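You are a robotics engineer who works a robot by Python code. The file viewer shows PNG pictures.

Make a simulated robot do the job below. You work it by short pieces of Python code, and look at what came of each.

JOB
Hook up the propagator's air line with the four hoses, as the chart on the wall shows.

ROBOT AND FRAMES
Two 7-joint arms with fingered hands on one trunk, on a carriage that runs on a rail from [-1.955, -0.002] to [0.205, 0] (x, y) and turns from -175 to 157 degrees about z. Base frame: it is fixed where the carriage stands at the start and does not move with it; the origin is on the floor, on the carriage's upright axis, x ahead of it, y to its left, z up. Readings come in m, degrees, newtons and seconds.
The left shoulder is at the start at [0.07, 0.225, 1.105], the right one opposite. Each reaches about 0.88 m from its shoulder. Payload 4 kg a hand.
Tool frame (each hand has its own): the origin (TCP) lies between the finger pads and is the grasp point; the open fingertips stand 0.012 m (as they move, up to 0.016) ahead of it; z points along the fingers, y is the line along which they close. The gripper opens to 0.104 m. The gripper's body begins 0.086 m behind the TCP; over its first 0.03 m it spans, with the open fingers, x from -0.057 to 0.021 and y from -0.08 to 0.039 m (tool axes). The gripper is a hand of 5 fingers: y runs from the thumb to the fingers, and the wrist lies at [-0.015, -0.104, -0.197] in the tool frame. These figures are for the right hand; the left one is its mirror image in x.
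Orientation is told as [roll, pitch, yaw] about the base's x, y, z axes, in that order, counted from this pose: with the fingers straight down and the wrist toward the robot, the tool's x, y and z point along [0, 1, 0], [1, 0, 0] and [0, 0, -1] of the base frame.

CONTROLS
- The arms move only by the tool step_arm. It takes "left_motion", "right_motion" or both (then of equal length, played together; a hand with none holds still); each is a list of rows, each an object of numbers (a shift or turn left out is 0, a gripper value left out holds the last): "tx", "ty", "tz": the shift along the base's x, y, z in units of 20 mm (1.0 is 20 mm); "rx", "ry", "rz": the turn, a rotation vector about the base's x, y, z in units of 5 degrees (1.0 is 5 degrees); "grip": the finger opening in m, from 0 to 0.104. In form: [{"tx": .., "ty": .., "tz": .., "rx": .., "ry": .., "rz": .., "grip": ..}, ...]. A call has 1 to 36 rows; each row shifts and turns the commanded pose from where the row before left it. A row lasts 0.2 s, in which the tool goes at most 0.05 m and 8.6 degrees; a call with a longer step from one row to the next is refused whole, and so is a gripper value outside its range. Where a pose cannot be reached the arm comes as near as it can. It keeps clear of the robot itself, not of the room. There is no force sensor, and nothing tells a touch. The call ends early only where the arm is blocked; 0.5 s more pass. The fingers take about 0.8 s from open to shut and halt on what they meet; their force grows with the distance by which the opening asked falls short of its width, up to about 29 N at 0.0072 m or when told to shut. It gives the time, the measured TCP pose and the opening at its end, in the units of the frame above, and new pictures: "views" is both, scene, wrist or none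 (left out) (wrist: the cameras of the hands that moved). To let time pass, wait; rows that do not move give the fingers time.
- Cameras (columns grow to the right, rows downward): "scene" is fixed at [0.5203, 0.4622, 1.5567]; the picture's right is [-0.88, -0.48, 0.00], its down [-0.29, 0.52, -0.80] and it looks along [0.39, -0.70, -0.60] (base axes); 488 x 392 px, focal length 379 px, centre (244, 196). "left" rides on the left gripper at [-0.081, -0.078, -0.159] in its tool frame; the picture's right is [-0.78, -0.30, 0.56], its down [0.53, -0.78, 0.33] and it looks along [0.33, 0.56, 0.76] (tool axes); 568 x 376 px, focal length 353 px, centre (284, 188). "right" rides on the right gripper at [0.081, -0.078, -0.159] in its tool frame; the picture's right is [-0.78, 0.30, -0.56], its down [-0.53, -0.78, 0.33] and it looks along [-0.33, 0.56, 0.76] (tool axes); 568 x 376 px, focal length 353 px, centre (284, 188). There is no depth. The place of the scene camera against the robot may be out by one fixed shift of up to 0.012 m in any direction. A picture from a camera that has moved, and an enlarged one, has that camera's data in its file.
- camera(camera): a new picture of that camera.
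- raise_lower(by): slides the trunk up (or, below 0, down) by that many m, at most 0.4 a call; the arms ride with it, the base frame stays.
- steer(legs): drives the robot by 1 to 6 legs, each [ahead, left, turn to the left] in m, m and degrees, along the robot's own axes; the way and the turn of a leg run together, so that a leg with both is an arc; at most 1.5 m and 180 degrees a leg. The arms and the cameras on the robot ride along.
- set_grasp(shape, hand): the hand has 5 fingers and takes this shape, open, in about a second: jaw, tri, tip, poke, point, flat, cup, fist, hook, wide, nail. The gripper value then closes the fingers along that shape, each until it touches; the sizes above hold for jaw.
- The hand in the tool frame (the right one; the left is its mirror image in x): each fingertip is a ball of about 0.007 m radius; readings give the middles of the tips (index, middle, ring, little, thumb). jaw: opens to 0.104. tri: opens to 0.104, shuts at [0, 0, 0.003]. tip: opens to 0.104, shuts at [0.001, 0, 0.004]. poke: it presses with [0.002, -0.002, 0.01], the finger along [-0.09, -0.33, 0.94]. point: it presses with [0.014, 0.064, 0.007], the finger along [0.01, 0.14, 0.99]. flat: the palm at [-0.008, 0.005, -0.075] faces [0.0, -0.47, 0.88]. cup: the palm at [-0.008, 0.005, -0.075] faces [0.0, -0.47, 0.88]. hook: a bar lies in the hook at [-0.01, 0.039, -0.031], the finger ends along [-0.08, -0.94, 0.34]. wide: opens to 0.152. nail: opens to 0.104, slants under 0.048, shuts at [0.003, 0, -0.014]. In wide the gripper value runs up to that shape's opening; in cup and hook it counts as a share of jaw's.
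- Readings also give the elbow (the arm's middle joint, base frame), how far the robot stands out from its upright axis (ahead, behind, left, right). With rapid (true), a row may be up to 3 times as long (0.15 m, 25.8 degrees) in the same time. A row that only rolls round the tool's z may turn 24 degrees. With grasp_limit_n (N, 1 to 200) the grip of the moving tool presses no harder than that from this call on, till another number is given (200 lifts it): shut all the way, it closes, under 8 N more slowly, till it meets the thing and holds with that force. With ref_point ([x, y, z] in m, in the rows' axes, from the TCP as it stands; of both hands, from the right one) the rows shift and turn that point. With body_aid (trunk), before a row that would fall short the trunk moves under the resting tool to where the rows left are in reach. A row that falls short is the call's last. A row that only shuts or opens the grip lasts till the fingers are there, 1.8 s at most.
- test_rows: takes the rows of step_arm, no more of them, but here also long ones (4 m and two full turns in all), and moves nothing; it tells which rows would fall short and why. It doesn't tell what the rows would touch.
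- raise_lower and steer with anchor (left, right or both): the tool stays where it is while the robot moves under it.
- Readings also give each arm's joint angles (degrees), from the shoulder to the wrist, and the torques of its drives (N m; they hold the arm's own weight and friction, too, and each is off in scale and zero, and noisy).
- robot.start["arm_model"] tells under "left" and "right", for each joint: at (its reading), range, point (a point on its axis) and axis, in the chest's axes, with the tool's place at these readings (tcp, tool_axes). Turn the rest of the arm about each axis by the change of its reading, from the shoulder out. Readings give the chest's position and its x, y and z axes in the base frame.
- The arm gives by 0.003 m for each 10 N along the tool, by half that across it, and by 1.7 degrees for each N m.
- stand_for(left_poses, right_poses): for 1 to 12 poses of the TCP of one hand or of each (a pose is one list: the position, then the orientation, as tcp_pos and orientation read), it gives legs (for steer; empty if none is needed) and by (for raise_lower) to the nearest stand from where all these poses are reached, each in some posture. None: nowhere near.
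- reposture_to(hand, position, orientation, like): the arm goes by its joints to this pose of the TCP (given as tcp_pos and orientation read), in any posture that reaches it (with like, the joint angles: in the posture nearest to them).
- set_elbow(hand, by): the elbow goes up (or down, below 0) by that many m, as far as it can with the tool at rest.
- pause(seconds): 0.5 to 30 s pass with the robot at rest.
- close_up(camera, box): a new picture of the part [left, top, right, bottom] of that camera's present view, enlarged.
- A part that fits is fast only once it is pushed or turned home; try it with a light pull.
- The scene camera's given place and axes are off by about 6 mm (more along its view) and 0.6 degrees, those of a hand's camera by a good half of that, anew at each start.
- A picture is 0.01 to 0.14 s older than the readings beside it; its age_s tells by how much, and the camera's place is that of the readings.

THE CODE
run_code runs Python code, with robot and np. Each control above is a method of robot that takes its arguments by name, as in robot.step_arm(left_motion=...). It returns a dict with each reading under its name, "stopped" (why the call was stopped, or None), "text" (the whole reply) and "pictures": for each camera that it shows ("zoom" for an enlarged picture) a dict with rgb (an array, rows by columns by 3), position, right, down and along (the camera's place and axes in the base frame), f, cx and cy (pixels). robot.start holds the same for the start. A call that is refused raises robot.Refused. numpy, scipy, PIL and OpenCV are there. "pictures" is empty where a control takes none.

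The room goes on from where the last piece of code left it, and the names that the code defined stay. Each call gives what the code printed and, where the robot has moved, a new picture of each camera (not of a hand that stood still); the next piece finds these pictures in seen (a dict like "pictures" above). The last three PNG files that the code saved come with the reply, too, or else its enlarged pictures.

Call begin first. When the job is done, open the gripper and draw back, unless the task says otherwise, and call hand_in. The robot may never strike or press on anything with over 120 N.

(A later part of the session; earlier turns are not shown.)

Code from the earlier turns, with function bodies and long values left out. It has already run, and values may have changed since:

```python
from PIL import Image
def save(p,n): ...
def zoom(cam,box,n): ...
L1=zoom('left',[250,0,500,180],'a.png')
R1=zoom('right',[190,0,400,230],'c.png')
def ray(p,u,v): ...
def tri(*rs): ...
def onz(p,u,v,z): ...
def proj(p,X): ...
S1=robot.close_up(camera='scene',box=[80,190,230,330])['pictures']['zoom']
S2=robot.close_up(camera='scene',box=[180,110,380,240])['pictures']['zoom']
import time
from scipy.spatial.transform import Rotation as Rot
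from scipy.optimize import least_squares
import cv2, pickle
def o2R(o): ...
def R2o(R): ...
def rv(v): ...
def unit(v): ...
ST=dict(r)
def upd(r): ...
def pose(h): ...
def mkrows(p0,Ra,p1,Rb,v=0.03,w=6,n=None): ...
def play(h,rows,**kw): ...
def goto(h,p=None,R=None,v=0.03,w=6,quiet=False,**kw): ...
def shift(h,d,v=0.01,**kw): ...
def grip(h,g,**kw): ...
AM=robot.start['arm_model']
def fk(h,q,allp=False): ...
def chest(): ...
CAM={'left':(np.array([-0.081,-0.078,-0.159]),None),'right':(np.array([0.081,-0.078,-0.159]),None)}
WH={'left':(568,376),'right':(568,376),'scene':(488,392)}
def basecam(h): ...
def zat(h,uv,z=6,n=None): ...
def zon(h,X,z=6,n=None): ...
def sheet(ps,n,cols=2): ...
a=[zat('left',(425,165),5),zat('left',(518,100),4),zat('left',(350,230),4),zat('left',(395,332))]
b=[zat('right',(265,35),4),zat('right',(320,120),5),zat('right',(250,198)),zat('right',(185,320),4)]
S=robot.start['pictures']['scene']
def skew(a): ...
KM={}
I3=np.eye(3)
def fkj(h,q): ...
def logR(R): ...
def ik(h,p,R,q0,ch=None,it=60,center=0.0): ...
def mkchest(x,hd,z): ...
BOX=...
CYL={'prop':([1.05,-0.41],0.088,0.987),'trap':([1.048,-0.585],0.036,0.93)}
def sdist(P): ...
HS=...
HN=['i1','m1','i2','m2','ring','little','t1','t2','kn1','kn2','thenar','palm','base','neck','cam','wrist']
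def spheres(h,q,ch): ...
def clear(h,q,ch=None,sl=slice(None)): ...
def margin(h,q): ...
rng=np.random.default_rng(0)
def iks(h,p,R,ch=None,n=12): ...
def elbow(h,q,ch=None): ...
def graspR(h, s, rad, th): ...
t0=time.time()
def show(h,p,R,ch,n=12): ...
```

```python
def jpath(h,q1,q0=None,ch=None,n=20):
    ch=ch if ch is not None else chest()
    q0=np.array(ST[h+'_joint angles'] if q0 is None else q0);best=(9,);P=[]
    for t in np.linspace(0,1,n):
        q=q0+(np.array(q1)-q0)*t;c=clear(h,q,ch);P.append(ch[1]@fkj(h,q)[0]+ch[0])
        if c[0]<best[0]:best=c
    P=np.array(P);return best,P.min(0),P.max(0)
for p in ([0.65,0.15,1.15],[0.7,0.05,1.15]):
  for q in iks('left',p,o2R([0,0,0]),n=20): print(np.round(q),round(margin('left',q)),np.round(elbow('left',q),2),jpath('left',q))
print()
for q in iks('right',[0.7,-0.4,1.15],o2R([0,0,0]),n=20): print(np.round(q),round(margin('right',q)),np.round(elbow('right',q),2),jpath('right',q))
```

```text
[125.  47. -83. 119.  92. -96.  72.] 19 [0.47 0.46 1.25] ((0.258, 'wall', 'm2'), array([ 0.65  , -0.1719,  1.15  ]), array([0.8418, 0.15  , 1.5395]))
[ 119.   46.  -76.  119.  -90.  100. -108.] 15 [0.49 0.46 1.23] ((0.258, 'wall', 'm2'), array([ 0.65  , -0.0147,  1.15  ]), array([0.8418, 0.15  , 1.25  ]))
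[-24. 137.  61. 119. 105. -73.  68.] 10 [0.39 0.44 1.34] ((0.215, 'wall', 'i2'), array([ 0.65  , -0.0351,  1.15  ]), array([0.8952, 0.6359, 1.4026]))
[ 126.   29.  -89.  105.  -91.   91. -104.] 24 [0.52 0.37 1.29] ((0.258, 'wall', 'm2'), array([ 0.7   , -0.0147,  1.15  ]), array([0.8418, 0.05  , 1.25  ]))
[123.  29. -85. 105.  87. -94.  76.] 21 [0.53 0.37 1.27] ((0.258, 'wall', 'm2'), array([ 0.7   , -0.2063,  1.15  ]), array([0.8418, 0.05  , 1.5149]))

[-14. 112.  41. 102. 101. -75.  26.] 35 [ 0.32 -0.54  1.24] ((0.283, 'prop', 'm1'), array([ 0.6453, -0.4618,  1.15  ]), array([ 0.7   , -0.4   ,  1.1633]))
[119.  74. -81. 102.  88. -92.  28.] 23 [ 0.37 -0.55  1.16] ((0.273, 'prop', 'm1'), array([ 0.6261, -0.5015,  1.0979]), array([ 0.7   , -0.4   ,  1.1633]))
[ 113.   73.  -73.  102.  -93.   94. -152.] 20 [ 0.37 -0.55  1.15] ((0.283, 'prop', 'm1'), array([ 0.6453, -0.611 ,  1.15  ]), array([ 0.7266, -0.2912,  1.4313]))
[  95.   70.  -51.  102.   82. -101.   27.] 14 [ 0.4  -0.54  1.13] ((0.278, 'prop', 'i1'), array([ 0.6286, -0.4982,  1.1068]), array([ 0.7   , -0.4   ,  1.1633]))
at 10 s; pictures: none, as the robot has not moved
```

```python
PORT=dict(pump=[0.998,0.064,0.847],fout=[1.037,-0.072,0.897],fin=[1.039,-0.129,0.895],mout=[1.038,-0.247,0.946],min=[1.037,-0.246,0.834],air=[1.036,-0.378,0.986],vent=[1.039,-0.440,0.985],trap=[1.048,-0.585,0.929])
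PORT={k:np.array(v) for k,v in PORT.items()}
NRM={k:np.array([-1.,0,0] if k in('pump','mout','min') else [0,0,1.]) for k in PORT}
HP=np.array([(0,215),(145,110),(205,110),(320,215),(330,310),(270,376),(0,376)],np.float32)
def free(h,uv,m=15):
    u,v=uv
    if not(m<u<568-m and m<v<376-m):return False
    if h=='right':u=568-u
    return cv2.pointPolygonTest(HP,(float(u),float(v)),True)<-m
def camat(h,p,R):
    c,Rc=CAM[h];M=R@Rc
    return dict(position=p+R@c,right=M[:,0],down=M[:,1],along=M[:,2],f=352.6,cx=284.,cy=188.)
def visports(h,p,R,minc=0.33):
    c=camat(h,p,R);o=[]
    for k,X in PORT.items():
        d=c['position']-X;n=np.linalg.norm(d)
        if d@NRM[k]/n>minc and -d@c['along']>0.05 and free(h,proj(c,X)):
            P=X+np.linspace(0.03,n,30)[:,None]*d/n
            if min(v.min() for v in sdist(P).values())>0.003:o.append(k)
    return o
def cpath(h,p1,R1,q0=None,p0=None,Ra=None,ch=None,sl=slice(None)):
    ch=ch if ch is not None else chest()
    q=np.array(ST[h+'_joint angles'] if q0 is None else q0)
    if p0 is None:p0,Ra=pose(h)
    a=logR(R1@Ra.T);n=max(2,int(max(np.linalg.norm(np.array(p1)-p0)/0.025,np.degrees(np.linalg.norm(a))/6)));best=(9,);mm=999;ee=0
    for t in np.linspace(0,1,n+1)[1:]:
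        q,e=ik(h,p0+(np.array(p1)-p0)*t,Rot.from_rotvec(a*t).as_matrix()@Ra,q,ch,center=0.02);ee=max(ee,e);mm=min(mm,margin(h,q));c=clear(h,q,ch,sl)
        if c[0]<best[0]:best=c
    return np.round(q,1),round(ee,4),round(mm),best
def cands(h,qn,N=1500,ch=None,minv=3):
    ch=ch if ch is not None else chest();out=[]
    for i in range(N):
        q=np.array(qn)+rng.normal(0,1,7)*[22,15,25,22,35,30,45]
        if margin(h,q)<20 and not(q[3]>20 and margin(h,q)>15):continue
        p,R,_,_=fkj(h,q);p=ch[1]@p+ch[0];R=ch[1]@R
        if not(0.62<p[0]<1.0 and 0.93<p[2]<1.25):continue
        v=visports(h,p,R)
        if len(v)<minv or clear(h,q,ch)[0]<0.08:continue
        out.append((q,p,R,v))
    return out
for o in ([0,-30,0],[0,-30,-30],[0,-40,-20]):
    R=o2R(o);p=np.array([0.82,0.0,1.08]);print(o,visports('left',p,R),cpath('left',p,R))
    show('left',p,R,chest())
```

```text
[0, -30, 0] ['pump', 'fout', 'fin'] (array([ 116.1,   20.6, -102.7,  106.5, -135.6,   78.5,  -84.6]), np.float64(0.0), 25, (0.268, 'wall', 'm2'))
    [107.  22. -93. 107.  39. -85.  89.] m 30 elb [0.58 0.33 1.2 ] (0.272, 'table', 't1') (0.33, 'table', 'base')
    [ 86.  18. -69. 107.  24. -96.  71.] m 19 elb [0.6  0.31 1.09] (0.256, 'table', 'upper') (0.256, 'table', 'upper')
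    [  56.   -7.  -32.  107.  -12. -100.   29.] m 15 elb [0.56 0.17 0.93] (0.076, 'table', 'upper') (0.076, 'table', 'upper')
    [  72.   11.  -53.  107.   11. -101.   55.] m 14 elb [0.6  0.27 1.01] (0.174, 'table', 'upper') (0.174, 'table', 'upper')
    [  53.  -13.  -28.  107.  162.   99. -158.] m 2 elb [0.54 0.14 0.92] (0.074, 'table', 'upper') (0.074, 'table', 'upper')
[0, -30, -30] ['pump', 'fout', 'fin', 'mout', 'min', 'air'] (array([ 104. ,   35.7,  -90.5,  108. , -132.1,   49.5, -117. ]), np.float64(0.0), 27, (0.266, 'wall', 'm2'))
    [ 66.  20. -42. 108.  36. -76.  31.] m 36 elb [0.57 0.33 0.99] (0.186, 'table', 'upper') (0.186, 'table', 'upper')
    [ 89.  34. -72. 108.  45. -59.  52.] m 36 elb [0.56 0.4  1.1 ] (0.272, 'table', 't1') (0.302, 'table', 'fore')
    [ 101.   36.  -87.  108. -133.   52. -119.] m 31 elb [0.55 0.41 1.16] (0.272, 'table', 't1') (0.326, 'table', 'fore')
    [ 56.   5. -25. 108.  25. -86.  14.] m 28 elb [0.56 0.24 0.93] (0.096, 'table', 'upper') (0.096, 'table', 'upper')
[0, -40, -20] ['fout', 'fin', 'mout', 'min'] (array([ 104.8,   33.7,  -96.1,  114.6, -154.7,   60.1,  -93.9]), np.float64(0.0), 9, (0.264, 'table', 't1'))
    [ 73.  27. -59. 115.  20. -72.  56.] m 29 elb [0.57 0.37 1.02] (0.232, 'table', 'fore') (0.232, 'table', 'fore')
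at 10 s; pictures: none, as the robot has not moved
```

```python
def ringmask(rgb):
    a=np.asarray(rgb).astype(np.float32);hsv=cv2.cvtColor(a/255,cv2.COLOR_RGB2HSV)
    return (hsv[...,0]>22)&(hsv[...,0]<48)&(hsv[...,1]>0.66)&(hsv[...,2]>0.25)
def findring(p,X=None,dbg=None):
    m=ringmask(p['rgb']).astype(np.uint8);m=cv2.morphologyEx(m,cv2.MORPH_CLOSE,np.ones((3,3),np.uint8))
    cs,hi=cv2.findContours(m,cv2.RETR_CCOMP,cv2.CHAIN_APPROX_NONE);best=None
    c0=proj(p,X) if X is not None else np.array([284,188])
    ex=0.022*p['f']/((X-p['position'])@p['along']) if X is not None else None
    for i,c in enumerate(cs):
        if hi[0][i][3]!=-1 or hi[0][i][2]==-1 or len(c)<40:continue
        e=cv2.fitEllipse(c)
        if ex is not None and not(0.7*ex<max(e[1])<1.35*ex):continue
        if abs(cv2.contourArea(c)/(np.pi*e[1][0]*e[1][1]/4)-1)>0.03:continue
        d=np.linalg.norm(np.array(e[0])-c0)
        if best is None or d<best[0]:best=(d,e,c[:,0,:])
    if best is None:return None
    return dict(c=np.array(best[1][0])+0.5,e=best[1],cont=best[2]+0.5)
OBS=[]
def survey(h,names=None,show_=None,z=6):
    p,R=pose(h) if h!='scene' else (None,None)
    if names is None:names=visports(h,p,R,0.25)
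    ims=[];got=[]
    for k in names:
        zp=zon(h,PORT[k],z);f=findring(zp,PORT[k]);im=np.array(zp['rgb']).astype(np.uint8).copy()
        if f is not None:
            o={a:b for a,b in zp.items() if a!='rgb'};o.update(f);o['k']=k;o['view']=ST['clock'];o['stand']=tuple(np.round(ST['robot x, y, heading'],1));OBS.append(o);got.append(k)
            cv2.ellipse(im,f['e'],(255,0,0),1)
        ims.append(im)
    if show_ and ims:sheet([cv2.resize(i,None,fx=.6,fy=.6,interpolation=cv2.INTER_AREA) for i in ims],show_,3)
    print(h,'saw',got,'missed',[k for k in names if k not in got])
goto('left',[0.82,0,1.08],o2R([0,-30,-30]))
survey('left',show_='a.png')
```

```text
left at [ 0.8186 -0.0011  1.0786] [0.0, -30.0, -30.1] err mm [-1.4 -1.1 -1.4] deg 0.1 q [97.5, 35.3, -82.9, 108.2, -133.3, 53.5, -121.4]
left saw ['pump', 'fout', 'fin', 'mout', 'min'] missed ['air']
at 12 s; pictures: scene, left, a.png
```

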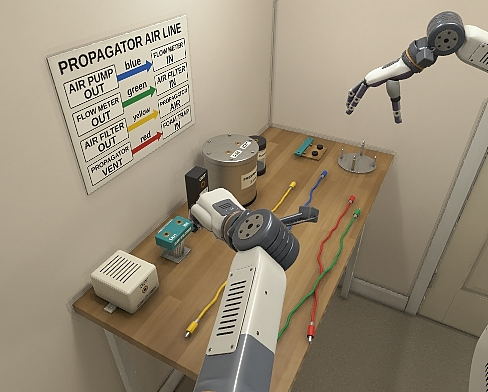

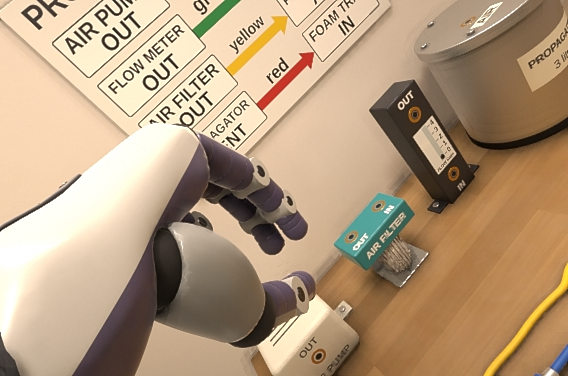

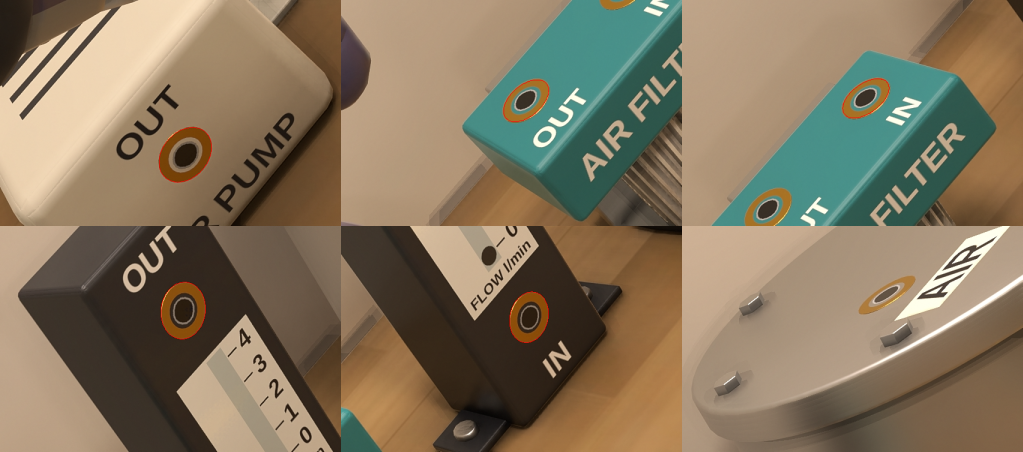

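```python
def pick_diverse(C,n,h):
    F=[np.r_[camat(h,c[1],c[2])['position']/0.25,c[2].ravel()*0.8] for c in C];F=np.array(F);sel=[int(np.argmax([len(c[3]) for c in C]))]
    while len(sel)<n:
        d=np.min([np.linalg.norm(F-F[s],axis=1) for s in sel],0)*np.array([len(c[3])**.4 for c in C]);sel.append(int(np.argmax(d)))
    return [C[s] for s in sel]
def tour(h,C,other=None):
    C=list(C)
    while C:
        q=np.array(ST[h+'_joint angles']);C.sort(key=lambda c:np.abs(c[0]-q).max());c=C.pop(0)
        qq,e,mm,cl=cpath(h,c[1],c[2])
        if e>0.001 or mm<8 or cl[0]<0.07: print('skip',e,mm,cl);continue
        p0,Ra=pose(h);rows=mkrows(p0,Ra,c[1],c[2]);t=robot.test_rows(**{h+'_motion':[{k:float(v) for k,v in x.items()} for x in rows]})
        if 'short' in t['text'] and 'no row' not in t['text'].lower() and 'none' not in t['text'].lower(): print('skip',t['text']);continue
        r=goto(h,c[1],c[2])
        if r['stopped']:break
        survey(h)
p0,Ra=pose('left');print(robot.test_rows(left_motion=[{'tz':1.0}]))
C=cands('left',[95,30,-85,90,-120,55,-100],4000,minv=3);print(len(C))
C=[c for c in C if c[1][1]>-0.2]
sel=pick_diverse(C,11,'left')
for c in sel:print(np.round(c[0]),c[1],np.round(R2o(c[2])),c[3])
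```

```text
{'stopped': None, 'text': 'every row is in reach\nleft fingertips at the last pose, as now bent (base frame): [[0.827, -0.015, 1.105], [0.836, -0.001, 1.105], [0.802, 0.038, 1.145], [0.804, 0.05, 1.149], [0.808, 0.005, 1.09]]', 'every row is in reach': '', 'left fingertips at the last pose, as now bent (base frame)': [[0.827, -0.015, 1.105], [0.836, -0.001, 1.105], [0.802, 0.038, 1.145], [0.804, 0.05, 1.149], [0.808, 0.005, 1.09]], 'pictures': {}}
264
[  94.   15.  -69.   96. -119.   82.  -36.] [ 0.7935 -0.1055  1.1132] [-54.  29.  36.] ['pump', 'fout', 'fin', 'mout', 'min', 'air', 'vent', 'trap']
[ 134.    5. -103.   98. -121.   58. -133.] [ 0.7579 -0.1423  1.1803] [ 45. -19. -60.] ['fout', 'fin', 'mout', 'min', 'air', 'vent']
[  88.   36.  -37.  109.  -98.   94. -116.] [0.6934 0.079  1.2028] [-30.  -5. -13.] ['fout', 'fin', 'mout', 'min', 'air', 'vent', 'trap']
[ 93.  59. -63. 103. -86.  60. -29.] [0.8188 0.1737 1.1931] [-90.  62.  28.] ['pump', 'fout', 'fin', 'air', 'vent']
[  69.   16.  -63.   69. -142.   22. -157.] [ 0.9804 -0.0456  0.9752] [  2. -44. -38.] ['fout', 'fin', 'mout', 'min']
[  74.   65.  -80.  110. -109.    9.  -92.] [0.801  0.1359 1.0166] [-74.  -4.   8.] ['fout', 'fin', 'mout', 'min']
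[100.  27. -58.  84. -75.  82. -91.] [ 0.7311 -0.0234  1.224 ] [-55.  30.  -8.] ['pump', 'fout', 'fin', 'mout', 'min', 'air', 'vent', 'trap']
[  99.    8.  -76.   72. -117.   73. -118.] [ 0.8685 -0.0903  1.0897] [-14.  -7.  -7.] ['fin', 'mout', 'min', 'air']
[ 125.   37.  -95.  110. -100.   26. -141.] [ 0.7212 -0.0589  1.2219] [  4. -40. -59.] ['mout', 'min', 'air', 'vent', 'trap']
[  81.   27.  -80.  120. -142.   50.  -46.] [ 0.6828 -0.1433  1.0312] [-65.   7.  -1.] ['fout', 'fin', 'mout', 'min', 'air', 'trap']
[ 112.   46.  -79.  126. -105.   59.   -4.] [ 0.69   -0.0059  1.1938] [-81.  44.  25.] ['fout', 'fin', 'mout', 'min', 'air', 'vent', 'trap']
at 12 s; pictures: scene
```

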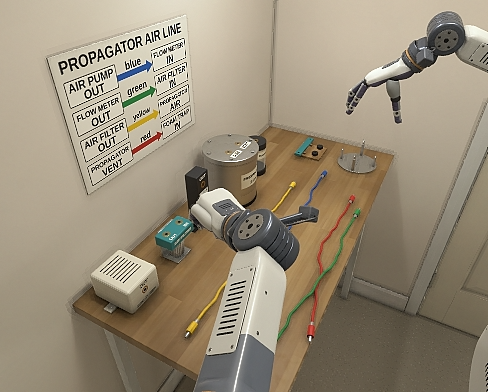

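```python
def fl(rows): return [{k:float(v) for k,v in x.items()} for x in rows]
def testgo(h,p1,R1):
    p0,Ra=pose(h);rows=mkrows(p0,Ra,p1,R1)
    if len(rows)>36:rows=mkrows(p0,Ra,p1,R1,n=36)
    t=robot.test_rows(**{h+'_motion':fl(rows)})['text'];return t.startswith('every row is in reach'),t
def tour(h,C):
    C=list(C)
    while C:
        q=np.array(ST[h+'_joint angles']);C.sort(key=lambda c:np.abs(c[0]-q).max());c=C.pop(0)
        qq,e,mm,cl=cpath(h,c[1],c[2])
        if e>0.001 or mm<8 or cl[0]<0.07: print('skip',e,mm,cl);continue
        ok,t=testgo(h,c[1],c[2])
        if not ok: print('skip',t[:200]);continue
        r=goto(h,c[1],c[2])
        if r['stopped']:break
        survey(h)
tour('left',sel)
```

```text
left at [ 0.7206 -0.0599  1.2242] [4.1, -39.7, -58.5] err mm [-0.6 -1.   2.3] deg 0.38 q [107.5, 36.0, -73.6, 109.3, -104.8, 40.7, -146.4]
left saw ['mout', 'min', 'air', 'vent', 'trap'] missed []
left at [ 0.7589 -0.1407  1.1823] [45.1, -19.2, -60.1] err mm [1.  1.6 2. ] deg 0.47 q [122.3, 6.5, -91.3, 97.4, -127.3, 67.9, -141.7]
left saw ['fout', 'fin', 'mout', 'min', 'air', 'vent'] missed []
left at [ 0.8671 -0.0911  1.0879] [-14.0, -6.8, -7.0] err mm [-1.4 -0.8 -1.8] deg 0.38 q [103.8, 9.1, -83.2, 71.6, -110.5, 68.5, -116.0]
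left saw ['fin', 'mout', 'min', 'air'] missed []
left at [ 0.7315 -0.0244  1.2231] [-55.0, 30.2, -7.2] err mm [ 0.4 -1.  -0.9] deg 0.47 q [101.4, 27.9, -60.3, 83.7, -73.4, 80.5, -91.7]
left saw ['pump', 'fout', 'fin', 'mout', 'min', 'air', 'vent', 'trap'] missed []
left at [0.6934 0.0827 1.2042] [-30.1, -5.1, -13.0] err mm [-0.   3.7  1.4] deg 0.32 q [101.9, 46.2, -57.4, 108.6, -87.3, 78.9, -116.0]
left saw ['fout', 'fin', 'mout', 'min', 'air', 'vent', 'trap'] missed []
left at [ 0.9804 -0.0492  0.9742] [2.3, -44.1, -38.2] err mm [-0.  -3.6 -1. ] deg 0.08 q [74.9, 18.0, -74.3, 68.4, -147.6, 17.6, -141.0]
left saw ['fout', 'fin', 'mout', 'min'] missed []
left at [0.8007 0.1377 1.0193] [-73.5, -3.3, 7.9] err mm [-0.3  1.8  2.7] deg 0.32 q [54.5, 61.1, -54.4, 110.0, -102.2, 19.9, -104.8]
left saw ['fout', 'fin', 'mout', 'min'] missed []
left at [ 0.6849 -0.1419  1.0301] [-65.4, 6.8, -0.8] err mm [ 2.1  1.4 -1.1] deg 0.15 q [62.5, 20.4, -60.1, 119.1, -141.5, 61.8, -65.1]
left saw ['fout', 'fin', 'mout', 'min'] missed ['air', 'vent', 'trap']
left at [ 0.7916 -0.1069  1.1132] [-54.0, 28.8, 35.2] err mm [-1.9 -1.4  0. ] deg 0.42 q [86.2, 11.7, -58.3, 95.7, -125.6, 89.7, -40.8]
left saw ['pump', 'fout', 'fin', 'mout', 'min', 'air', 'vent', 'trap'] missed []
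left at [ 0.6912 -0.0062  1.1943] [-80.9, 43.7, 25.4] err mm [ 1.2 -0.3  0.5] deg 0.68 q [78.7, 28.1, -38.6, 124.9, -116.7, 91.6, -16.6]
left saw ['fout', 'fin', 'mout', 'min', 'air', 'vent', 'trap'] missed []
left at [0.8167 0.1745 1.1924] [-90.3, 62.4, 27.6] err mm [-2.1  0.8 -0.7] deg 0.88 q [68.0, 41.9, -23.5, 102.3, -102.7, 84.5, -31.8]
left saw ['pump', 'fout', 'fin', 'mout'] missed ['air', 'vent']
at 38 s; pictures: scene, left, 125_zoom.png, 126_zoom.png, 127_zoom.png
```

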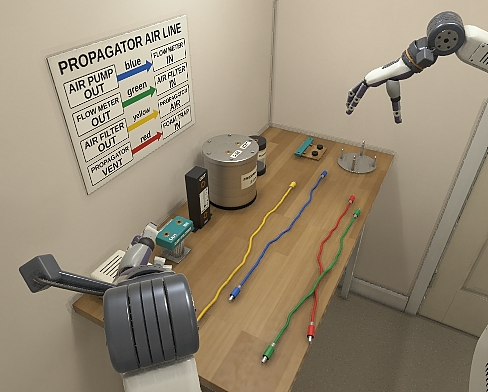

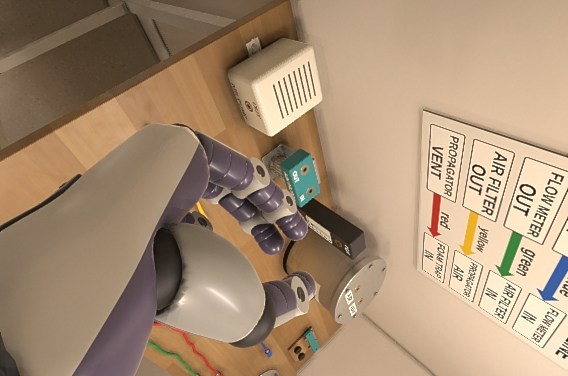

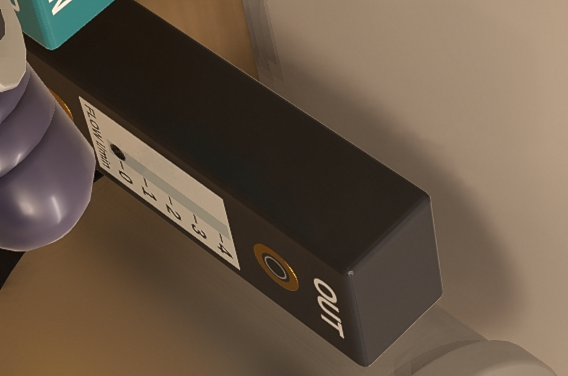

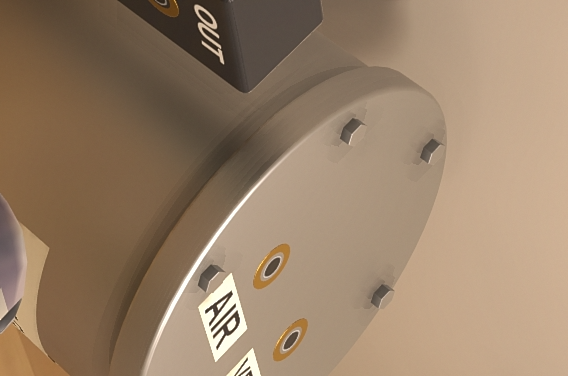

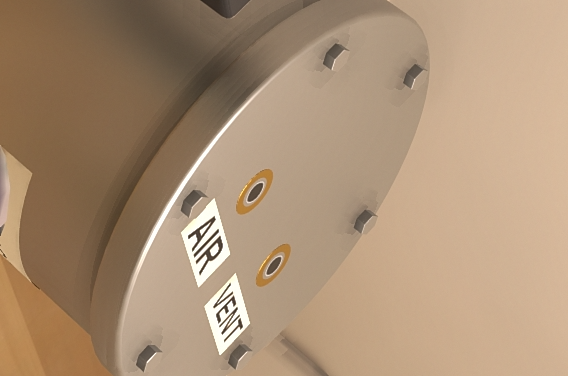

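```python
def camM(p): 
    M=np.array([p['right'],p['down'],p['along']]).T;u,_,vt=np.linalg.svd(M);return u@vt
def bundle(obs,src='pic',extra=False,verbose=True):
    cams=sorted({o['cam'] for o in obs});ks=sorted({o['k'] for o in obs});nc=8
    def base(o):
        if src=='pic' or o['cam']=='scene':return np.array(o['position']),camM(o)
        c,Rc=CAM[o['cam']];return o['tp']+o['tR']@c,o['tR']@Rc
    B=[base(o) for o in obs]
    def f(x,raw=False):
        res=[]
        for o,(c,M) in zip(obs,B):
            y=x[nc*cams.index(o['cam']):][:nc];X=x[nc*len(cams)+3*ks.index(o['k']):][:3]
            M2=M@Rot.from_rotvec(y[3:6]).as_matrix();d=M2.T@(X-c-M@y[:3]);n=d[:2]/d[2]
            n=n*(1+y[6]+y[7]*(n@n))
            res.append((n-(o['c']-[o['cx'],o['cy']])/o['f'])*d[2]*1000)
        if raw:return np.array(res)
        pr=[np.r_[x[nc*i:nc*i+3]*100,x[nc*i+3:nc*i+6]*30,x[nc*i+6:nc*i+8]*(3 if extra else 1e4)] for i in range(len(cams))]
        return np.r_[np.ravel(res),np.ravel(pr)*0.5]
    x0=np.r_[np.zeros(nc*len(cams)),np.ravel([PORT[k] for k in ks])]
    s=least_squares(f,x0,loss='soft_l1',f_scale=1.0,x_scale=0.001);res=f(s.x,True)
    cal={c:s.x[nc*i:nc*i+nc] for i,c in enumerate(cams)};P={k:s.x[nc*len(cams)+3*i:][:3] for i,k in enumerate(ks)}
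    if verbose:
        print(src,extra,'rms mm',np.sqrt((res**2).mean()))
        for c,y in cal.items():print(' ',c,'dt mm',y[:3]*1000,'dr deg',np.degrees(y[3:6]),y[6:])
        for k in ks:print('  ',k,P[k])
    return cal,P,res
for src in('pic','tcp'):
    for ex in(False,True): cal,P,res=bundle(OBS,src,ex)
cal,P,res=bundle(OBS,'pic',False,False)
for v in sorted({o['view'] for o in OBS}): 
    rr=np.array([r_ for o,r_ in zip(OBS,res) if o['view']==v]);print(v,rr.mean(0),rr.std(0))
print([ (o['position'],o['along']) for o in OBS[:5]])
```

```text
pic False rms mm 5.87004984033449
  left dt mm [ 0.7585 -0.8176  3.775 ] dr deg [0.2474 0.0656 0.4563] [-0. -0.]
   air [ 1.0125 -0.376   1.0007]
   fin [ 1.0203 -0.1311  0.9113]
   fout [ 1.0204 -0.0773  0.9111]
   min [ 1.0159 -0.2436  0.8559]
   mout [ 1.0164 -0.2439  0.9643]
   pump [0.9872 0.0554 0.8578]
   trap [ 1.0245 -0.574   0.9441]
   vent [ 1.0145 -0.4356  1.0008]
pic True rms mm 5.866771711887665
  left dt mm [ 0.9384 -0.8476  4.2651] dr deg [0.2447 0.049  0.4552] [-0.0007 -0.0011]
   air [ 1.0125 -0.376   1.0008]
   fin [ 1.0203 -0.1311  0.9113]
   fout [ 1.0204 -0.0774  0.9111]
   min [ 1.0159 -0.2436  0.8559]
   mout [ 1.0164 -0.2439  0.9642]
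   pump [0.9873 0.0554 0.8578]
   trap [ 1.0246 -0.5741  0.9442]
   vent [ 1.0145 -0.4356  1.0008]
tcp False rms mm 6.239627697340502
  left dt mm [-3.4153 -1.2882  2.6226] dr deg [0.2663 0.4526 0.5706] [-0. -0.]
   air [ 1.0133 -0.378   1.001 ]
   fin [ 1.0206 -0.1301  0.9123]
   fout [ 1.0203 -0.0758  0.9126]
   min [ 1.0171 -0.2439  0.8556]
   mout [ 1.0168 -0.2437  0.9651]
   pump [0.9862 0.0565 0.86  ]
   trap [ 1.0224 -0.5731  0.9464]
   vent [ 1.015  -0.4376  1.0011]
tcp True rms mm 6.124859383285758
  left dt mm [ 0.7225 -1.6579 12.6539] dr deg [0.2286 0.0655 0.5441] [-0.0151 -0.017 ]
   air [ 1.0126 -0.3771  1.0016]
   fin [ 1.0208 -0.1308  0.9122]
   fout [ 1.0206 -0.0767  0.9125]
   min [ 1.0174 -0.244   0.8554]
   mout [ 1.0168 -0.2439  0.9648]
   pump [0.9872 0.0559 0.8593]
   trap [ 1.0237 -0.5757  0.946 ]
   vent [ 1.0153 -0.4378  1.0013]
11.9 [-0.7542 -0.1512] [0.392  0.1157]
13.6 [-0.3629 -0.2546] [0.4935 0.1301]
15.8 [ 1.6329 -0.1892] [0.4346 0.2539]
18.7 [1.741  0.1226] [0.1181 0.2087]
21.2 [-0.1055 -0.0534] [0.248  0.2234]
23.2 [-0.178  -0.0614] [0.0708 0.1372]
26.3 [-0.7876  0.4509] [0.0813 0.1921]
29.4 [-0.0784  0.0602] [0.2053 0.0765]
32.1 [ 0.3276 -0.3701] [0.3073 0.249 ]
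33.9 [-0.6935  0.0157] [0.3399 0.1986]
35.6 [-0.3112  9.5346] [ 3.0609 23.2886]
37.6 [0.128  0.4354] [0.047  0.3089]
[(array([0.6501, 0.0027, 1.1765]), array([ 0.914 , -0.1436, -0.3794])), (array([0.6501, 0.0027, 1.1765]), array([ 0.914 , -0.1436, -0.3794])), (array([0.6501, 0.0027, 1.1765]), array([ 0.914 , -0.1436, -0.3794])), (array([0.6501, 0.0027, 1.1765]), array([ 0.914 , -0.1436, -0.3794])), (array([0.6501, 0.0027, 1.1765]), array([ 0.914 , -0.1436, -0.3794]))]
at 38 s; pictures: none, as the robot has not moved
```

```python
print([(o['k'],o['view'],r_) for o,r_ in zip(OBS,res) if np.linalg.norm(r_)>3])
OBS=[o for o,r_ in zip(OBS,res) if np.linalg.norm(r_)<5]
for src in('pic','tcp'):
    cal,P,res=bundle(OBS,src,False)
    for v in sorted({o['view'] for o in OBS}): 
        rr=np.array([r_ for o,r_ in zip(OBS,res) if o['view']==v]);print(v,rr.mean(0),rr.std(0))
for v in sorted({o['view'] for o in OBS}):
    o=[o for o in OBS if o['view']==v][0]
    print(v,o['tR'].T@(o['position']-o['tp'])*1000,np.degrees(logR(CAM['left'][1].T@o['tR'].T@camM(o))),o['age_s'])
```

```text
[('trap', 35.6, array([-7.7845, 66.5795]))]
pic False rms mm 0.6305802488390178
  left dt mm [ 0.1578 -0.7844  3.7863] dr deg [0.2578 0.1321 0.4569] [0. 0.]
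   air [ 1.0127 -0.3763  1.0006]
   fin [ 1.0203 -0.1311  0.9114]
   fout [ 1.0204 -0.0773  0.9112]
   min [ 1.0159 -0.2437  0.856 ]
   mout [ 1.0164 -0.2439  0.9643]
   pump [0.9872 0.0554 0.8579]
   trap [ 1.0266 -0.5787  0.9413]
   vent [ 1.0147 -0.4361  1.0007]
11.9 [-0.7584 -0.1495] [0.4511 0.1258]
13.6 [-0.3064 -0.3634] [0.3761 0.2247]
15.8 [ 1.5174 -0.2293] [0.3798 0.2172]
18.7 [1.8298 0.1072] [0.1098 0.2012]
21.2 [-0.1303 -0.0609] [0.2109 0.2495]
23.2 [-0.331  0.066] [0.1115 0.073 ]
26.3 [-0.6074  0.4173] [0.0541 0.1718]
29.4 [-0.1298  0.0641] [0.1725 0.0695]
32.1 [ 0.3958 -0.4318] [0.2753 0.2018]
33.9 [-0.6534  0.0676] [0.2692 0.1367]
35.6 [0.8368 0.1202] [0.2061 0.1035]
37.6 [0.0571 0.5184] [0.0661 0.313 ]
tcp False rms mm 0.9885079188090257
  left dt mm [-4.0902 -1.1111  2.5596] dr deg [0.2968 0.5303 0.5722] [-0. -0.]
   air [ 1.0136 -0.3785  1.0008]
   fin [ 1.0207 -0.13    0.9124]
   fout [ 1.0204 -0.0757  0.9127]
   min [ 1.0171 -0.244   0.8557]
   mout [ 1.0168 -0.2438  0.9653]
   pump [0.9862 0.0565 0.8601]
   trap [ 1.0263 -0.5815  0.9412]
   vent [ 1.0155 -0.4385  1.0008]
11.9 [-1.6637 -0.5126] [0.8975 0.2112]
13.6 [-0.3838  0.4353] [0.2949 0.3429]
15.8 [1.5514 0.5705] [0.467  0.2705]
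18.7 [-0.1461  0.5385] [0.2167 0.1278]
21.2 [-0.3594 -0.6194] [0.6844 0.4212]
23.2 [ 0.4016 -0.2398] [0.0862 0.349 ]
26.3 [-0.0938 -0.8118] [0.3622 0.1326]
29.4 [ 0.2179 -1.3059] [0.3023 0.0613]
32.1 [1.737  0.5623] [0.2021 0.3404]
33.9 [-0.118   0.2547] [0.3742 0.3498]
35.6 [-1.8418  1.8306] [0.3501 0.4932]
37.6 [ 0.6248 -0.6052] [0.225  0.2919]
11.9 [ -81.217   -78.9479 -158.6258] [ 0.2654 -0.3171 -0.1109] 0.054
13.6 [ -80.8372  -78.3124 -158.9334] [-0.4001  0.2276  0.1576] 0.033
15.8 [ -81.7561  -78.3482 -157.1477] [-0.4088  0.1374 -0.232 ] 0.044
18.7 [ -79.2124  -77.339  -158.0006] [-0.3211  0.1254 -0.2839] 0.037
21.2 [ -80.5023  -79.4842 -160.0162] [ 0.1453  0.3463 -0.2871] 0.031
23.2 [ -81.0156  -78.1834 -157.4522] [-0.0337  0.4041 -0.3053] 0.026
26.3 [ -81.9304  -78.5359 -159.0352] [-0.0592 -0.0716 -0.4285] 0.035
29.4 [ -81.4863  -78.8514 -158.4864] [-0.0556  0.1289 -0.4056] 0.044
32.1 [ -81.0772  -79.7402 -158.3604] [-0.3284  0.2833 -0.0707] 0.021
33.9 [ -80.3239  -77.8267 -157.7644] [-0.2352  0.3544 -0.1358] 0.05
35.6 [ -81.41    -77.4673 -158.8484] [-0.4306 -0.2921 -0.1352] 0.029
37.6 [ -80.3163  -77.6051 -158.1479] [0.3112 0.296  0.1061] 0.041
at 38 s; pictures: none, as the robot has not moved
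```

```python
cal,P,res=bundle(OBS,'pic',False,False);PORT.update(P)
BOX.update({'table':([0.61,-0.96,0.76],[1.15,0.16,0.822]),'wall':([1.135,-2,0],[2,2,3]),'wall2':([-2,-2,0],[2,-0.94,3]),
'pump':([0.986,-0.005,0.8],[1.11,0.118,0.905]),'filter':([0.993,-0.153,0.8],[1.05,-0.055,0.911]),'meter':([1.016,-0.268,0.8],[1.06,-0.22,0.993]),'misc':([0.66,-0.91,0.8],[0.98,-0.74,0.92])})
CYL.update({'prop':([1.028,-0.406],0.086,1.0),'trap':([1.027,-0.579],0.036,0.941)})
pk=np.array([0.68,0.28,1.12]);Rk=o2R([0,-15,-10])
print(cpath('left',pk,Rk),testgo('left',pk,Rk)[0])
if cpath('left',pk,Rk)[1]<0.001 and testgo('left',pk,Rk)[0]: goto('left',pk,Rk)
upd(robot.set_grasp(shape='tri',hand='right'));grip('right',0.02)
print(ST['right_joint angles'])
for p,o in (([0.8,-0.3,1.1],[0,-30,30]),([0.8,-0.3,1.1],[0,-20,10])):
    print(cpath('right',p,o2R(o)),visports('right',np.array(p),o2R(o)));show('right',p,o2R(o),chest())
```

```text
(array([  96. ,   75.2,  -58.6,  126.7, -101.2,   80.1, -137.8]), np.float64(0.0), 17, (0.299, 'table', 'upper')) True
left at [0.6814 0.28   1.1201] [-0.2, -15.0, -10.3] err mm [1.4 0.  0.1] deg 0.4 q [71.7, 67.3, -30.0, 126.5, -106.1, 90.4, -140.9]
opening 0.0181 [[0.0092, 0.0162, 0.0041], [-0.009, 0.0164, 0.0039], [-0.0248, -0.0067, -0.0561], [-0.0355, -0.0076, -0.0617], [0.0001, -0.0179, 0.0031]]
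[17.4, 113.9, 7.9, 101.6, 110.2, -73.3, 14.4]
(array([-29.4, 111.7,  35.4, 105.8, 116. , -22. ,  -7.4]), np.float64(0.0), 35, (0.191, 'prop', 'little')) ['pump', 'fout', 'fin', 'min']
    [ 88.  75. -68. 106.  93. -42.   2.] m 38 elb [ 0.38 -0.55  1.11] (0.191, 'prop', 'little') (0.262, 'prop', 'base')
    [ 65.  70. -40. 106.  87. -51.   2.] m 38 elb [ 0.39 -0.54  1.07] (0.191, 'prop', 'little') (0.257, 'table', 'upper')
    [ 48.  40.   1. 106.  66. -83.  -6.] m 32 elb [ 0.48 -0.45  0.95] (0.114, 'table', 'upper') (0.114, 'table', 'upper')
    [-15. 137.   1. 106.  48.  16.  78.] m 10 elb [ 0.35 -0.46  1.34] (0.192, 'prop', 'little') (0.262, 'prop', 'base')
    [ -15.  138.   -0.  106. -128.  -17. -105.] m 9 elb [ 0.35 -0.45  1.35] (0.192, 'prop', 'little') (0.262, 'prop', 'base')
    [137. -16. 126. 106. 115.  85.  65.] m 7 elb [ 0.5  -0.15  1.34] (0.191, 'prop', 'little') (0.262, 'prop', 'base')
(array([-22.1, 124.9,  28.1, 109.7,  83.7, -31.8,  45.5]), np.float64(0.0), 22, (0.187, 'prop', 'm1')) ['fout', 'fin', 'mout', 'min']
    [ 72.  61. -40. 110.  63. -75.  30.] m 34 elb [ 0.44 -0.52  1.07] (0.187, 'prop', 'm1') (0.227, 'table', 'upper')
    [ 89.  67. -63. 110.  68. -66.  34.] m 34 elb [ 0.42 -0.53  1.11] (0.187, 'prop', 'm1') (0.279, 'prop', 'base')
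    [  80.   65.  -51.  110. -115.   71. -148.] m 24 elb [ 0.43 -0.53  1.09] (0.187, 'prop', 'm1') (0.254, 'table', 'upper')
    [ -20.  127.   25.  110.  -95.   29. -134.] m 20 elb [ 0.36 -0.49  1.3 ] (0.187, 'prop', 'm1') (0.279, 'prop', 'base')
    [  55.   21.    5.  110.   32. -108.    0.] m 7 elb [ 0.54 -0.35  0.94] (0.071, 'table', 'upper') (0.071, 'table', 'upper')
    [  57.   11.   12.  110. -159.  113.  170.] m 2 elb [ 0.56 -0.3   0.94] (0.061, 'table', 'upper') (0.061, 'table', 'upper')
at 45 s; pictures: scene, right, left
```

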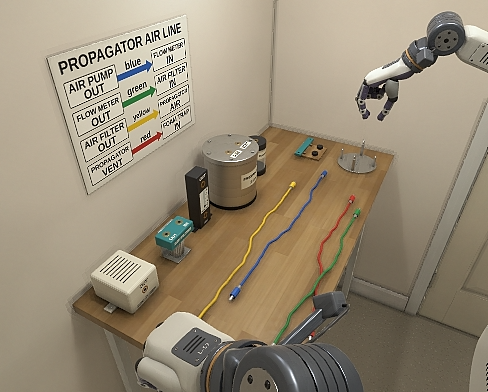

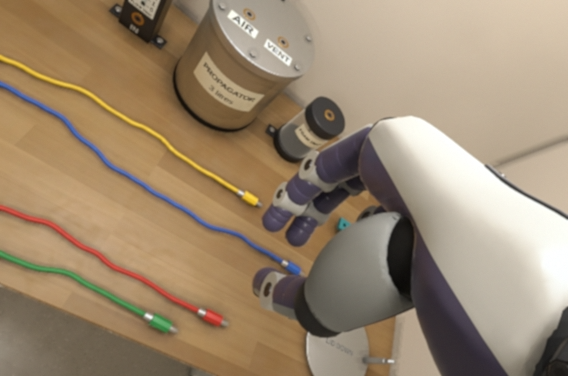

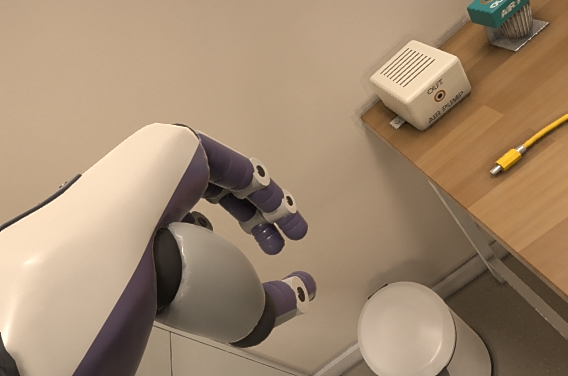

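```python
survey('scene',list(PORT),'a.png')
survey('right',['air','vent','trap','min'])
qn=np.array([75,45,-70,85,-115,45,-90.])
p,R=fk('right',qn);cp,cR=chest();print(cR@p+cp,R2o(cR@R),jpath('right',qn))
C=cands('right',qn,6000,minv=3);print(len(C))
C=[c for c in C if c[1][1]<-0.08]
selR=pick_diverse(C,12,'right')
for c in selR:print(np.round(c[0]),c[1],np.round(R2o(c[2])),c[3],jpath('right',c[0])[0])
```

```text
scene saw ['pump', 'fout', 'fin', 'mout', 'min', 'air', 'vent', 'trap'] missed []
right saw ['air', 'vent', 'trap', 'min'] missed []
[ 0.9288 -0.1637  0.9659] [ 52.3221   9.4095 -25.3979] ((0.044, 'meter', 'i2'), array([ 0.6447, -0.6642,  0.9659]), array([ 0.9288, -0.1637,  1.2148]))
125
[ 92.  79. -57.  86. -80.  74. -94.] [ 0.7751 -0.4504  1.1852] [ 62.  28. -42.] ['pump', 'fout', 'fin', 'mout', 'min', 'air', 'vent', 'trap'] (0.235, 'prop', 'm1')
[  93.   33.  -75.   95. -118.   89.  -94.] [ 0.8356 -0.1136  1.0245] [ 14.   4. -23.] ['pump', 'fout', 'fin', 'air', 'vent'] (0.165, 'meter', 'm1')
[ 88.  77. -75. 104. -62.  44. -11.] [ 0.8123 -0.2928  1.107 ] [-118.   72.   99.] ['pump', 'fout', 'fin', 'mout', 'min'] (0.169, 'prop', 'i1')
[  41.   40.  -21.  104. -129.   70.  -84.] [ 0.8546 -0.2026  0.975 ] [ 61.  21. -34.] ['pump', 'fout', 'fin', 'mout', 'min'] (0.102, 'prop', 'i2')
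[112.  62. -91.  47. -70.  90. -72.] [ 0.8335 -0.5292  1.1136] [ 27.  64. -98.] ['fout', 'fin', 'mout', 'air', 'vent', 'trap'] (0.165, 'prop', 'i1')
[ 101.   56.  -61.   79.  -95.   98. -141.] [ 0.7875 -0.3546  1.1579] [ 16.  10. -10.] ['fout', 'fin', 'mout', 'min', 'air'] (0.201, 'prop', 'm1')
[ 117.   44.  -90.  100. -106.   85.   10.] [ 0.8505 -0.1937  1.1737] [ 59.  50. -92.] ['mout', 'min', 'air'] (0.225, 'prop', 'i1')
[ 96.  41. -47. 116. -91.  99. -88.] [ 0.6479 -0.081   1.1805] [31.  8. -4.] ['pump', 'fout', 'fin', 'mout', 'air'] (0.231, 'table', 'upper')
[ 98.  85. -46. 126. -97.  79. -76.] [ 0.658  -0.3182  1.2454] [ 57.  -2. -42.] ['pump', 'fout', 'fin', 'mout'] (0.304, 'wall2', 'upper')
[  91.   61.  -72.  110. -136.   43. -130.] [ 0.8579 -0.2125  1.1399] [ -1. -43.  19.] ['fout', 'fin', 'mout'] (0.213, 'prop', 'little')
[ 102.   76.  -88.   92.  -59.   54. -135.] [ 0.7832 -0.3333  1.0818] [ 55.  12. -10.] ['pump', 'fout', 'fin', 'mout', 'min', 'air', 'vent'] (0.14, 'prop', 'm1')
[  98.   53.  -83.  107. -138.   95.  -67.] [ 0.8422 -0.3103  1.0677] [ 28. -13. -60.] ['mout', 'min', 'air', 'vent', 'trap'] (0.119, 'prop', 'i1')
at 45 s; pictures: a.png
```

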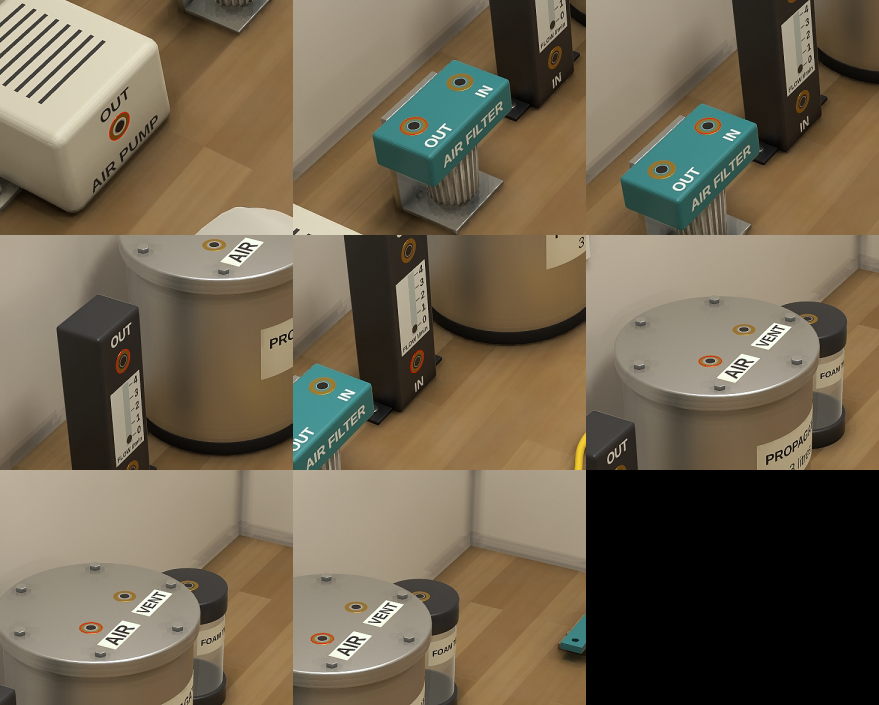

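```python
OBS=[o for o in OBS if not(o['cam']=='scene' and o['k'] in('vent','trap'))]
def repost(h,p,R,like):
    r=upd(robot.reposture_to(hand=h,position=[float(x) for x in p],orientation=[float(x) for x in R2o(R)],like=[float(x) for x in like]))
    print(h,'repost',ST[h+'_tcp_pos'],ST[h+'_orientation'],ST[h+'_joint angles']);return r
c=selR[0];repost('right',c[1],c[2],c[0]);survey('right')
tour('right',selR[1:])
survey('right',show_='a.png');OBS=OBS[:len(OBS)]
```

```text
right repost [0.7747, -0.4508, 1.1852] [62.1, 27.6, -41.6] [-2.4, 129.7, -7.2, 85.5, -13.9, 42.1, -128.2]
right saw ['fout', 'fin', 'mout', 'min', 'air', 'vent', 'trap'] missed ['pump']
right at [ 0.6474 -0.082   1.1804] [31.4, 8.6, -4.5] err mm [-0.5 -1.  -0.1] deg 0.43 q [-15.6, 139.3, 47.7, 115.8, -52.7, 48.2, -104.9]
right saw ['pump', 'fout', 'fin', 'mout', 'air'] missed []
right at [ 0.8531 -0.202   0.976 ] [60.7, 20.1, -33.9] err mm [-1.5  0.6  1. ] deg 0.44 q [-55.6, 127.6, 40.9, 104.6, -121.4, 17.4, -35.2]
right saw ['pump', 'fout', 'fin', 'mout', 'min'] missed []
right at [ 0.8135 -0.2909  1.1063] [-117.7, 72.2, 99.8] err mm [ 1.2  1.9 -0.7] deg 0.17 q [-39.0, 108.0, 41.9, 103.7, -38.8, 33.0, -25.3]
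right saw ['pump', 'fout', 'fin', 'mout', 'min'] missed []
right at [ 0.8583 -0.2139  1.1395] [-0.7, -43.0, 18.3] err mm [ 0.4 -1.4 -0.4] deg 0.46 q [-50.6, 121.4, 59.6, 110.1, 36.4, -28.9, 75.8]
right saw ['fout', 'fin', 'mout'] missed []
right at [ 0.6572 -0.3167  1.2451] [56.6, -1.8, -41.7] err mm [-0.8  1.5 -0.3] deg 0.45 q [-19.6, 93.9, 69.1, 125.6, 85.3, -74.0, 104.0]
right saw ['pump', 'fout', 'fin', 'mout'] missed []
right at [ 0.8342 -0.5297  1.1155] [26.2, 64.1, -98.6] err mm [ 0.7 -0.5  1.9] deg 0.47 q [-53.0, 121.4, 57.0, 44.6, 129.1, -84.9, 103.3]
right saw ['fout', 'fin', 'mout', 'air', 'vent', 'trap'] missed []
skip 0.0693 2 (0.158, 'prop', 'i1')
right at [ 0.7824 -0.3335  1.0813] [55.4, 11.6, -10.0] err mm [-0.8 -0.2 -0.5] deg 0.42 q [-51.6, 105.5, 59.0, 91.4, 131.1, -48.5, 38.9]
right saw ['pump', 'fout', 'fin', 'mout', 'min', 'air', 'vent'] missed []
right at [ 0.7868 -0.3534  1.1579] [16.2, 9.6, -9.8] err mm [-0.7  1.2 -0. ] deg 0.09 q [-37.9, 125.9, 55.5, 78.5, 114.0, -74.3, 35.3]
right saw ['fout', 'fin', 'mout', 'min', 'air'] missed []
skip 0.018 2 (0.158, 'meter', 'm1')
right at [ 0.8447 -0.3116  1.0683] [28.1, -12.4, -60.8] err mm [ 2.5 -1.3  0.6] deg 0.39 q [-40.4, 137.6, 41.7, 106.6, 62.1, -70.6, 131.8]
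right saw ['mout', 'min', 'air', 'vent', 'trap'] missed []
right saw ['mout', 'min', 'air', 'vent', 'trap'] missed []
at 79 s; pictures: scene, right, a.png
```

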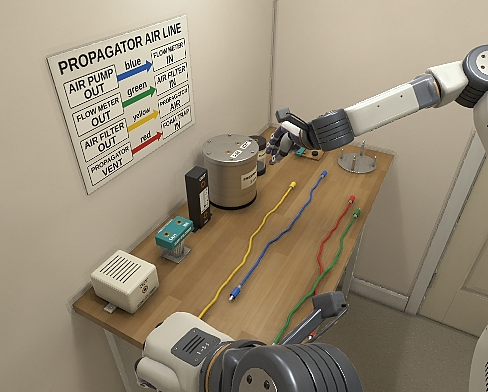

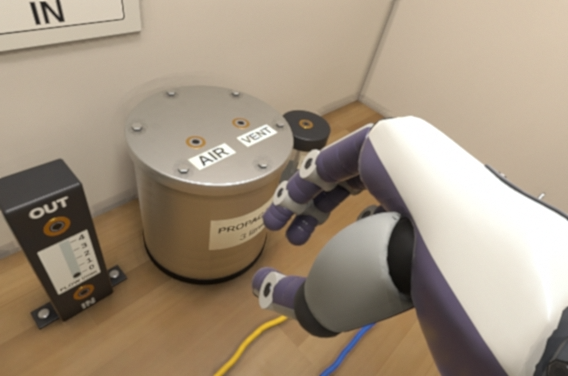

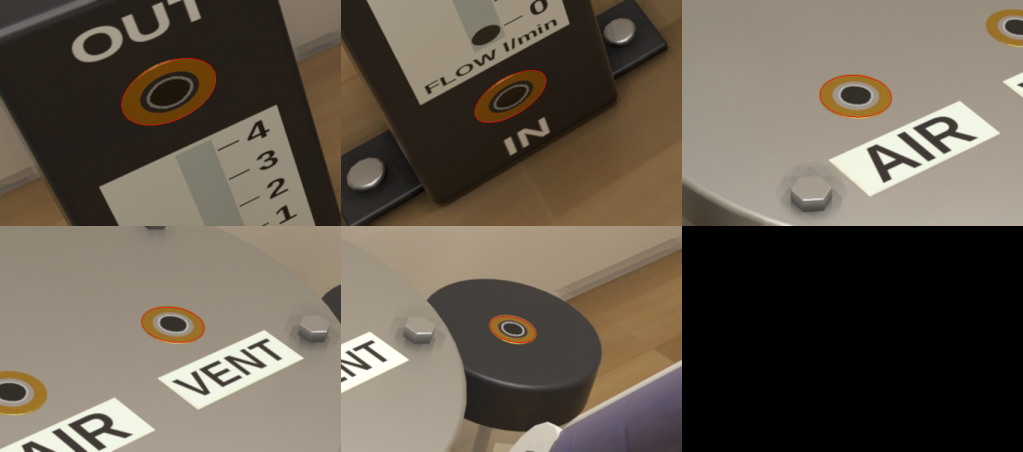

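```python
seenk=set();O2=[]
for o in OBS:
    key=(o['cam'],o['view'],o['k'])
    if key not in seenk:seenk.add(key);O2.append(o)
OBS=O2
NOM={}
for h in('left','right'):
    V={o['view']:o for o in OBS if o['cam']==h}
    cs=np.array([o['tR'].T@(o['position']-o['tp']) for o in V.values()]);Rs=Rot.from_matrix([o['tR'].T@camM(o) for o in V.values()])
    NOM[h]=(cs.mean(0),Rs.mean().as_matrix());print(h,len(V),cs.mean(0),cs.std(0),NOM[h][1].T,np.degrees((Rs*Rs.mean().inv()).as_rotvec().std(0)))
def toolpose(o):
    # average of the TCP reading and the tool pose implied by the picture's camera pose
    c,Rc=NOM[o['cam']];R1=camM(o)@Rc.T;R=Rot.from_matrix([R1,o['tR']]).mean().as_matrix()
    return 0.5*(o['tp']+o['position']-R1@c),R
def bundle2(obs,sp=0.0004,sr=np.radians(0.12)):
    cams=sorted({o['cam'] for o in obs});ks=sorted({o['k'] for o in obs});vs=sorted({(o['cam'],o['view']) for o in obs if o['cam']!='scene'})
    TP={(o['cam'],o['view']):toolpose(o) for o in obs if o['cam']!='scene'}
    n1=6*len(cams);n2=n1+3*len(ks)
    def cp(x,o):
        y=x[6*cams.index(o['cam']):][:6]
        if o['cam']=='scene':return o['position']+y[:3],camM(o)@Rot.from_rotvec(y[3:]).as_matrix()
        key=(o['cam'],o['view']);w=x[n2+6*vs.index(key):][:6];p,R=TP[key];p=p+w[:3];R=Rot.from_rotvec(w[3:]).as_matrix()@R
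        c,Rc=NOM[o['cam']];return p+R@(c+y[:3]),R@Rc@Rot.from_rotvec(y[3:]).as_matrix()
    def f(x,raw=False):
        res=[];cache={}
        for o in obs:
            key=(o['cam'],o['view'])
            if key not in cache:cache[key]=cp(x,o)
            c,M=cache[key];d=M.T@(x[n1+3*ks.index(o['k']):][:3]-c)
            res.append((d[:2]/d[2]-(o['c']-[o['cx'],o['cy']])/o['f'])*d[2]*1000)
        if raw:return np.array(res),cache
        pr=[x[6*i:6*i+6]/(np.r_[[.01]*3,[.012]*3] if c=='scene' else np.r_[[.003]*3,[.006]*3]) for i,c in enumerate(cams)]
        return np.r_[np.ravel(res)/0.12,np.ravel(pr),(x[n2:].reshape(-1,6)/np.r_[[sp]*3,[sr]*3]).ravel()]
    x0=np.r_[np.zeros(n1),np.ravel([PORT[k] for k in ks]),np.zeros(6*len(vs))]
    s=least_squares(f,x0,loss='soft_l1',f_scale=3.0,x_scale=0.001,max_nfev=40);res,cache=f(s.x,True)
    sd=np.sqrt(np.diag(np.linalg.inv(s.jac.T@s.jac)))
    cal={c:s.x[6*i:6*i+6] for i,c in enumerate(cams)};P={k:s.x[n1+3*i:][:3] for i,k in enumerate(ks)}
    print('rms mm',np.sqrt((res**2).mean()),'view corr',s.x[n2:].reshape(-1,6).std(0)*[1e3,1e3,1e3,57,57,57])
    for i,(c,y) in enumerate(cal.items()):print(' ',c,'dt mm',y[:3]*1000,'dr deg',np.degrees(y[3:6]),'sd',sd[6*i:6*i+3]*1000)
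    for i,k in enumerate(ks):print('  ',k,P[k],sd[n1+3*i:n1+3*i+3]*1000)
    return cal,P,res,cache
cal,P,res,cache=bundle2(OBS)
print([(o['cam'],o['k'],o['view'],r_) for o,r_ in zip(OBS,res) if np.linalg.norm(r_)>0.5])
```

```text
left 12 [-0.0809 -0.0784 -0.1584] [0.0007 0.0007 0.0007] [[-0.7764 -0.2958  0.5565]
 [ 0.5345 -0.7769  0.3328]
 [ 0.3339  0.5558  0.7613]] [0.0797 0.1022 0.0886]
right 11 [ 0.0818 -0.0785 -0.1584] [0.0009 0.0008 0.0009] [[-0.7759  0.2966 -0.5567]
 [-0.5353 -0.7765  0.3324]
 [-0.3337  0.556   0.7613]] [0.0711 0.0893 0.0654]
rms mm 2.5680303571170584 view corr [0.2689 0.3338 0.2834 0.0433 0.0726 0.0586]
  left dt mm [0.9783 2.4487 1.8651] dr deg [0.2767 0.1814 0.401 ] sd [0.3209 0.34   0.3809]
  right dt mm [-1.1392 -0.1151  1.1875] dr deg [ 0.0898 -0.0287 -0.0621] sd [0.308  0.3444 0.3519]
  scene dt mm [-13.1485  -4.7312  -2.8579] dr deg [0.5818 0.2064 0.0053] sd [1.5087 1.1027 1.7718]
   air [ 1.0143 -0.3783  0.9998] [0.2821 0.2436 0.249 ]
   fin [ 1.0205 -0.131   0.9117] [0.2955 0.2465 0.2373]
   fout [ 1.0205 -0.077   0.9116] [0.3136 0.2555 0.2456]
   min [ 1.0166 -0.2441  0.8559] [0.3038 0.2527 0.2638]
   mout [ 1.0169 -0.244   0.9647] [0.2628 0.2324 0.2228]
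   pump [0.9861 0.0559 0.8597] [0.3872 0.302  0.3149]
   trap [ 1.0273 -0.5791  0.9419] [0.4207 0.3344 0.3777]
   vent [ 1.0165 -0.4383  0.9999] [0.3141 0.2576 0.275 ]
[('right', 'fout', 58.9, array([29.4112, 28.4517]))]
at 79 s; pictures: none, as the robot has not moved
```

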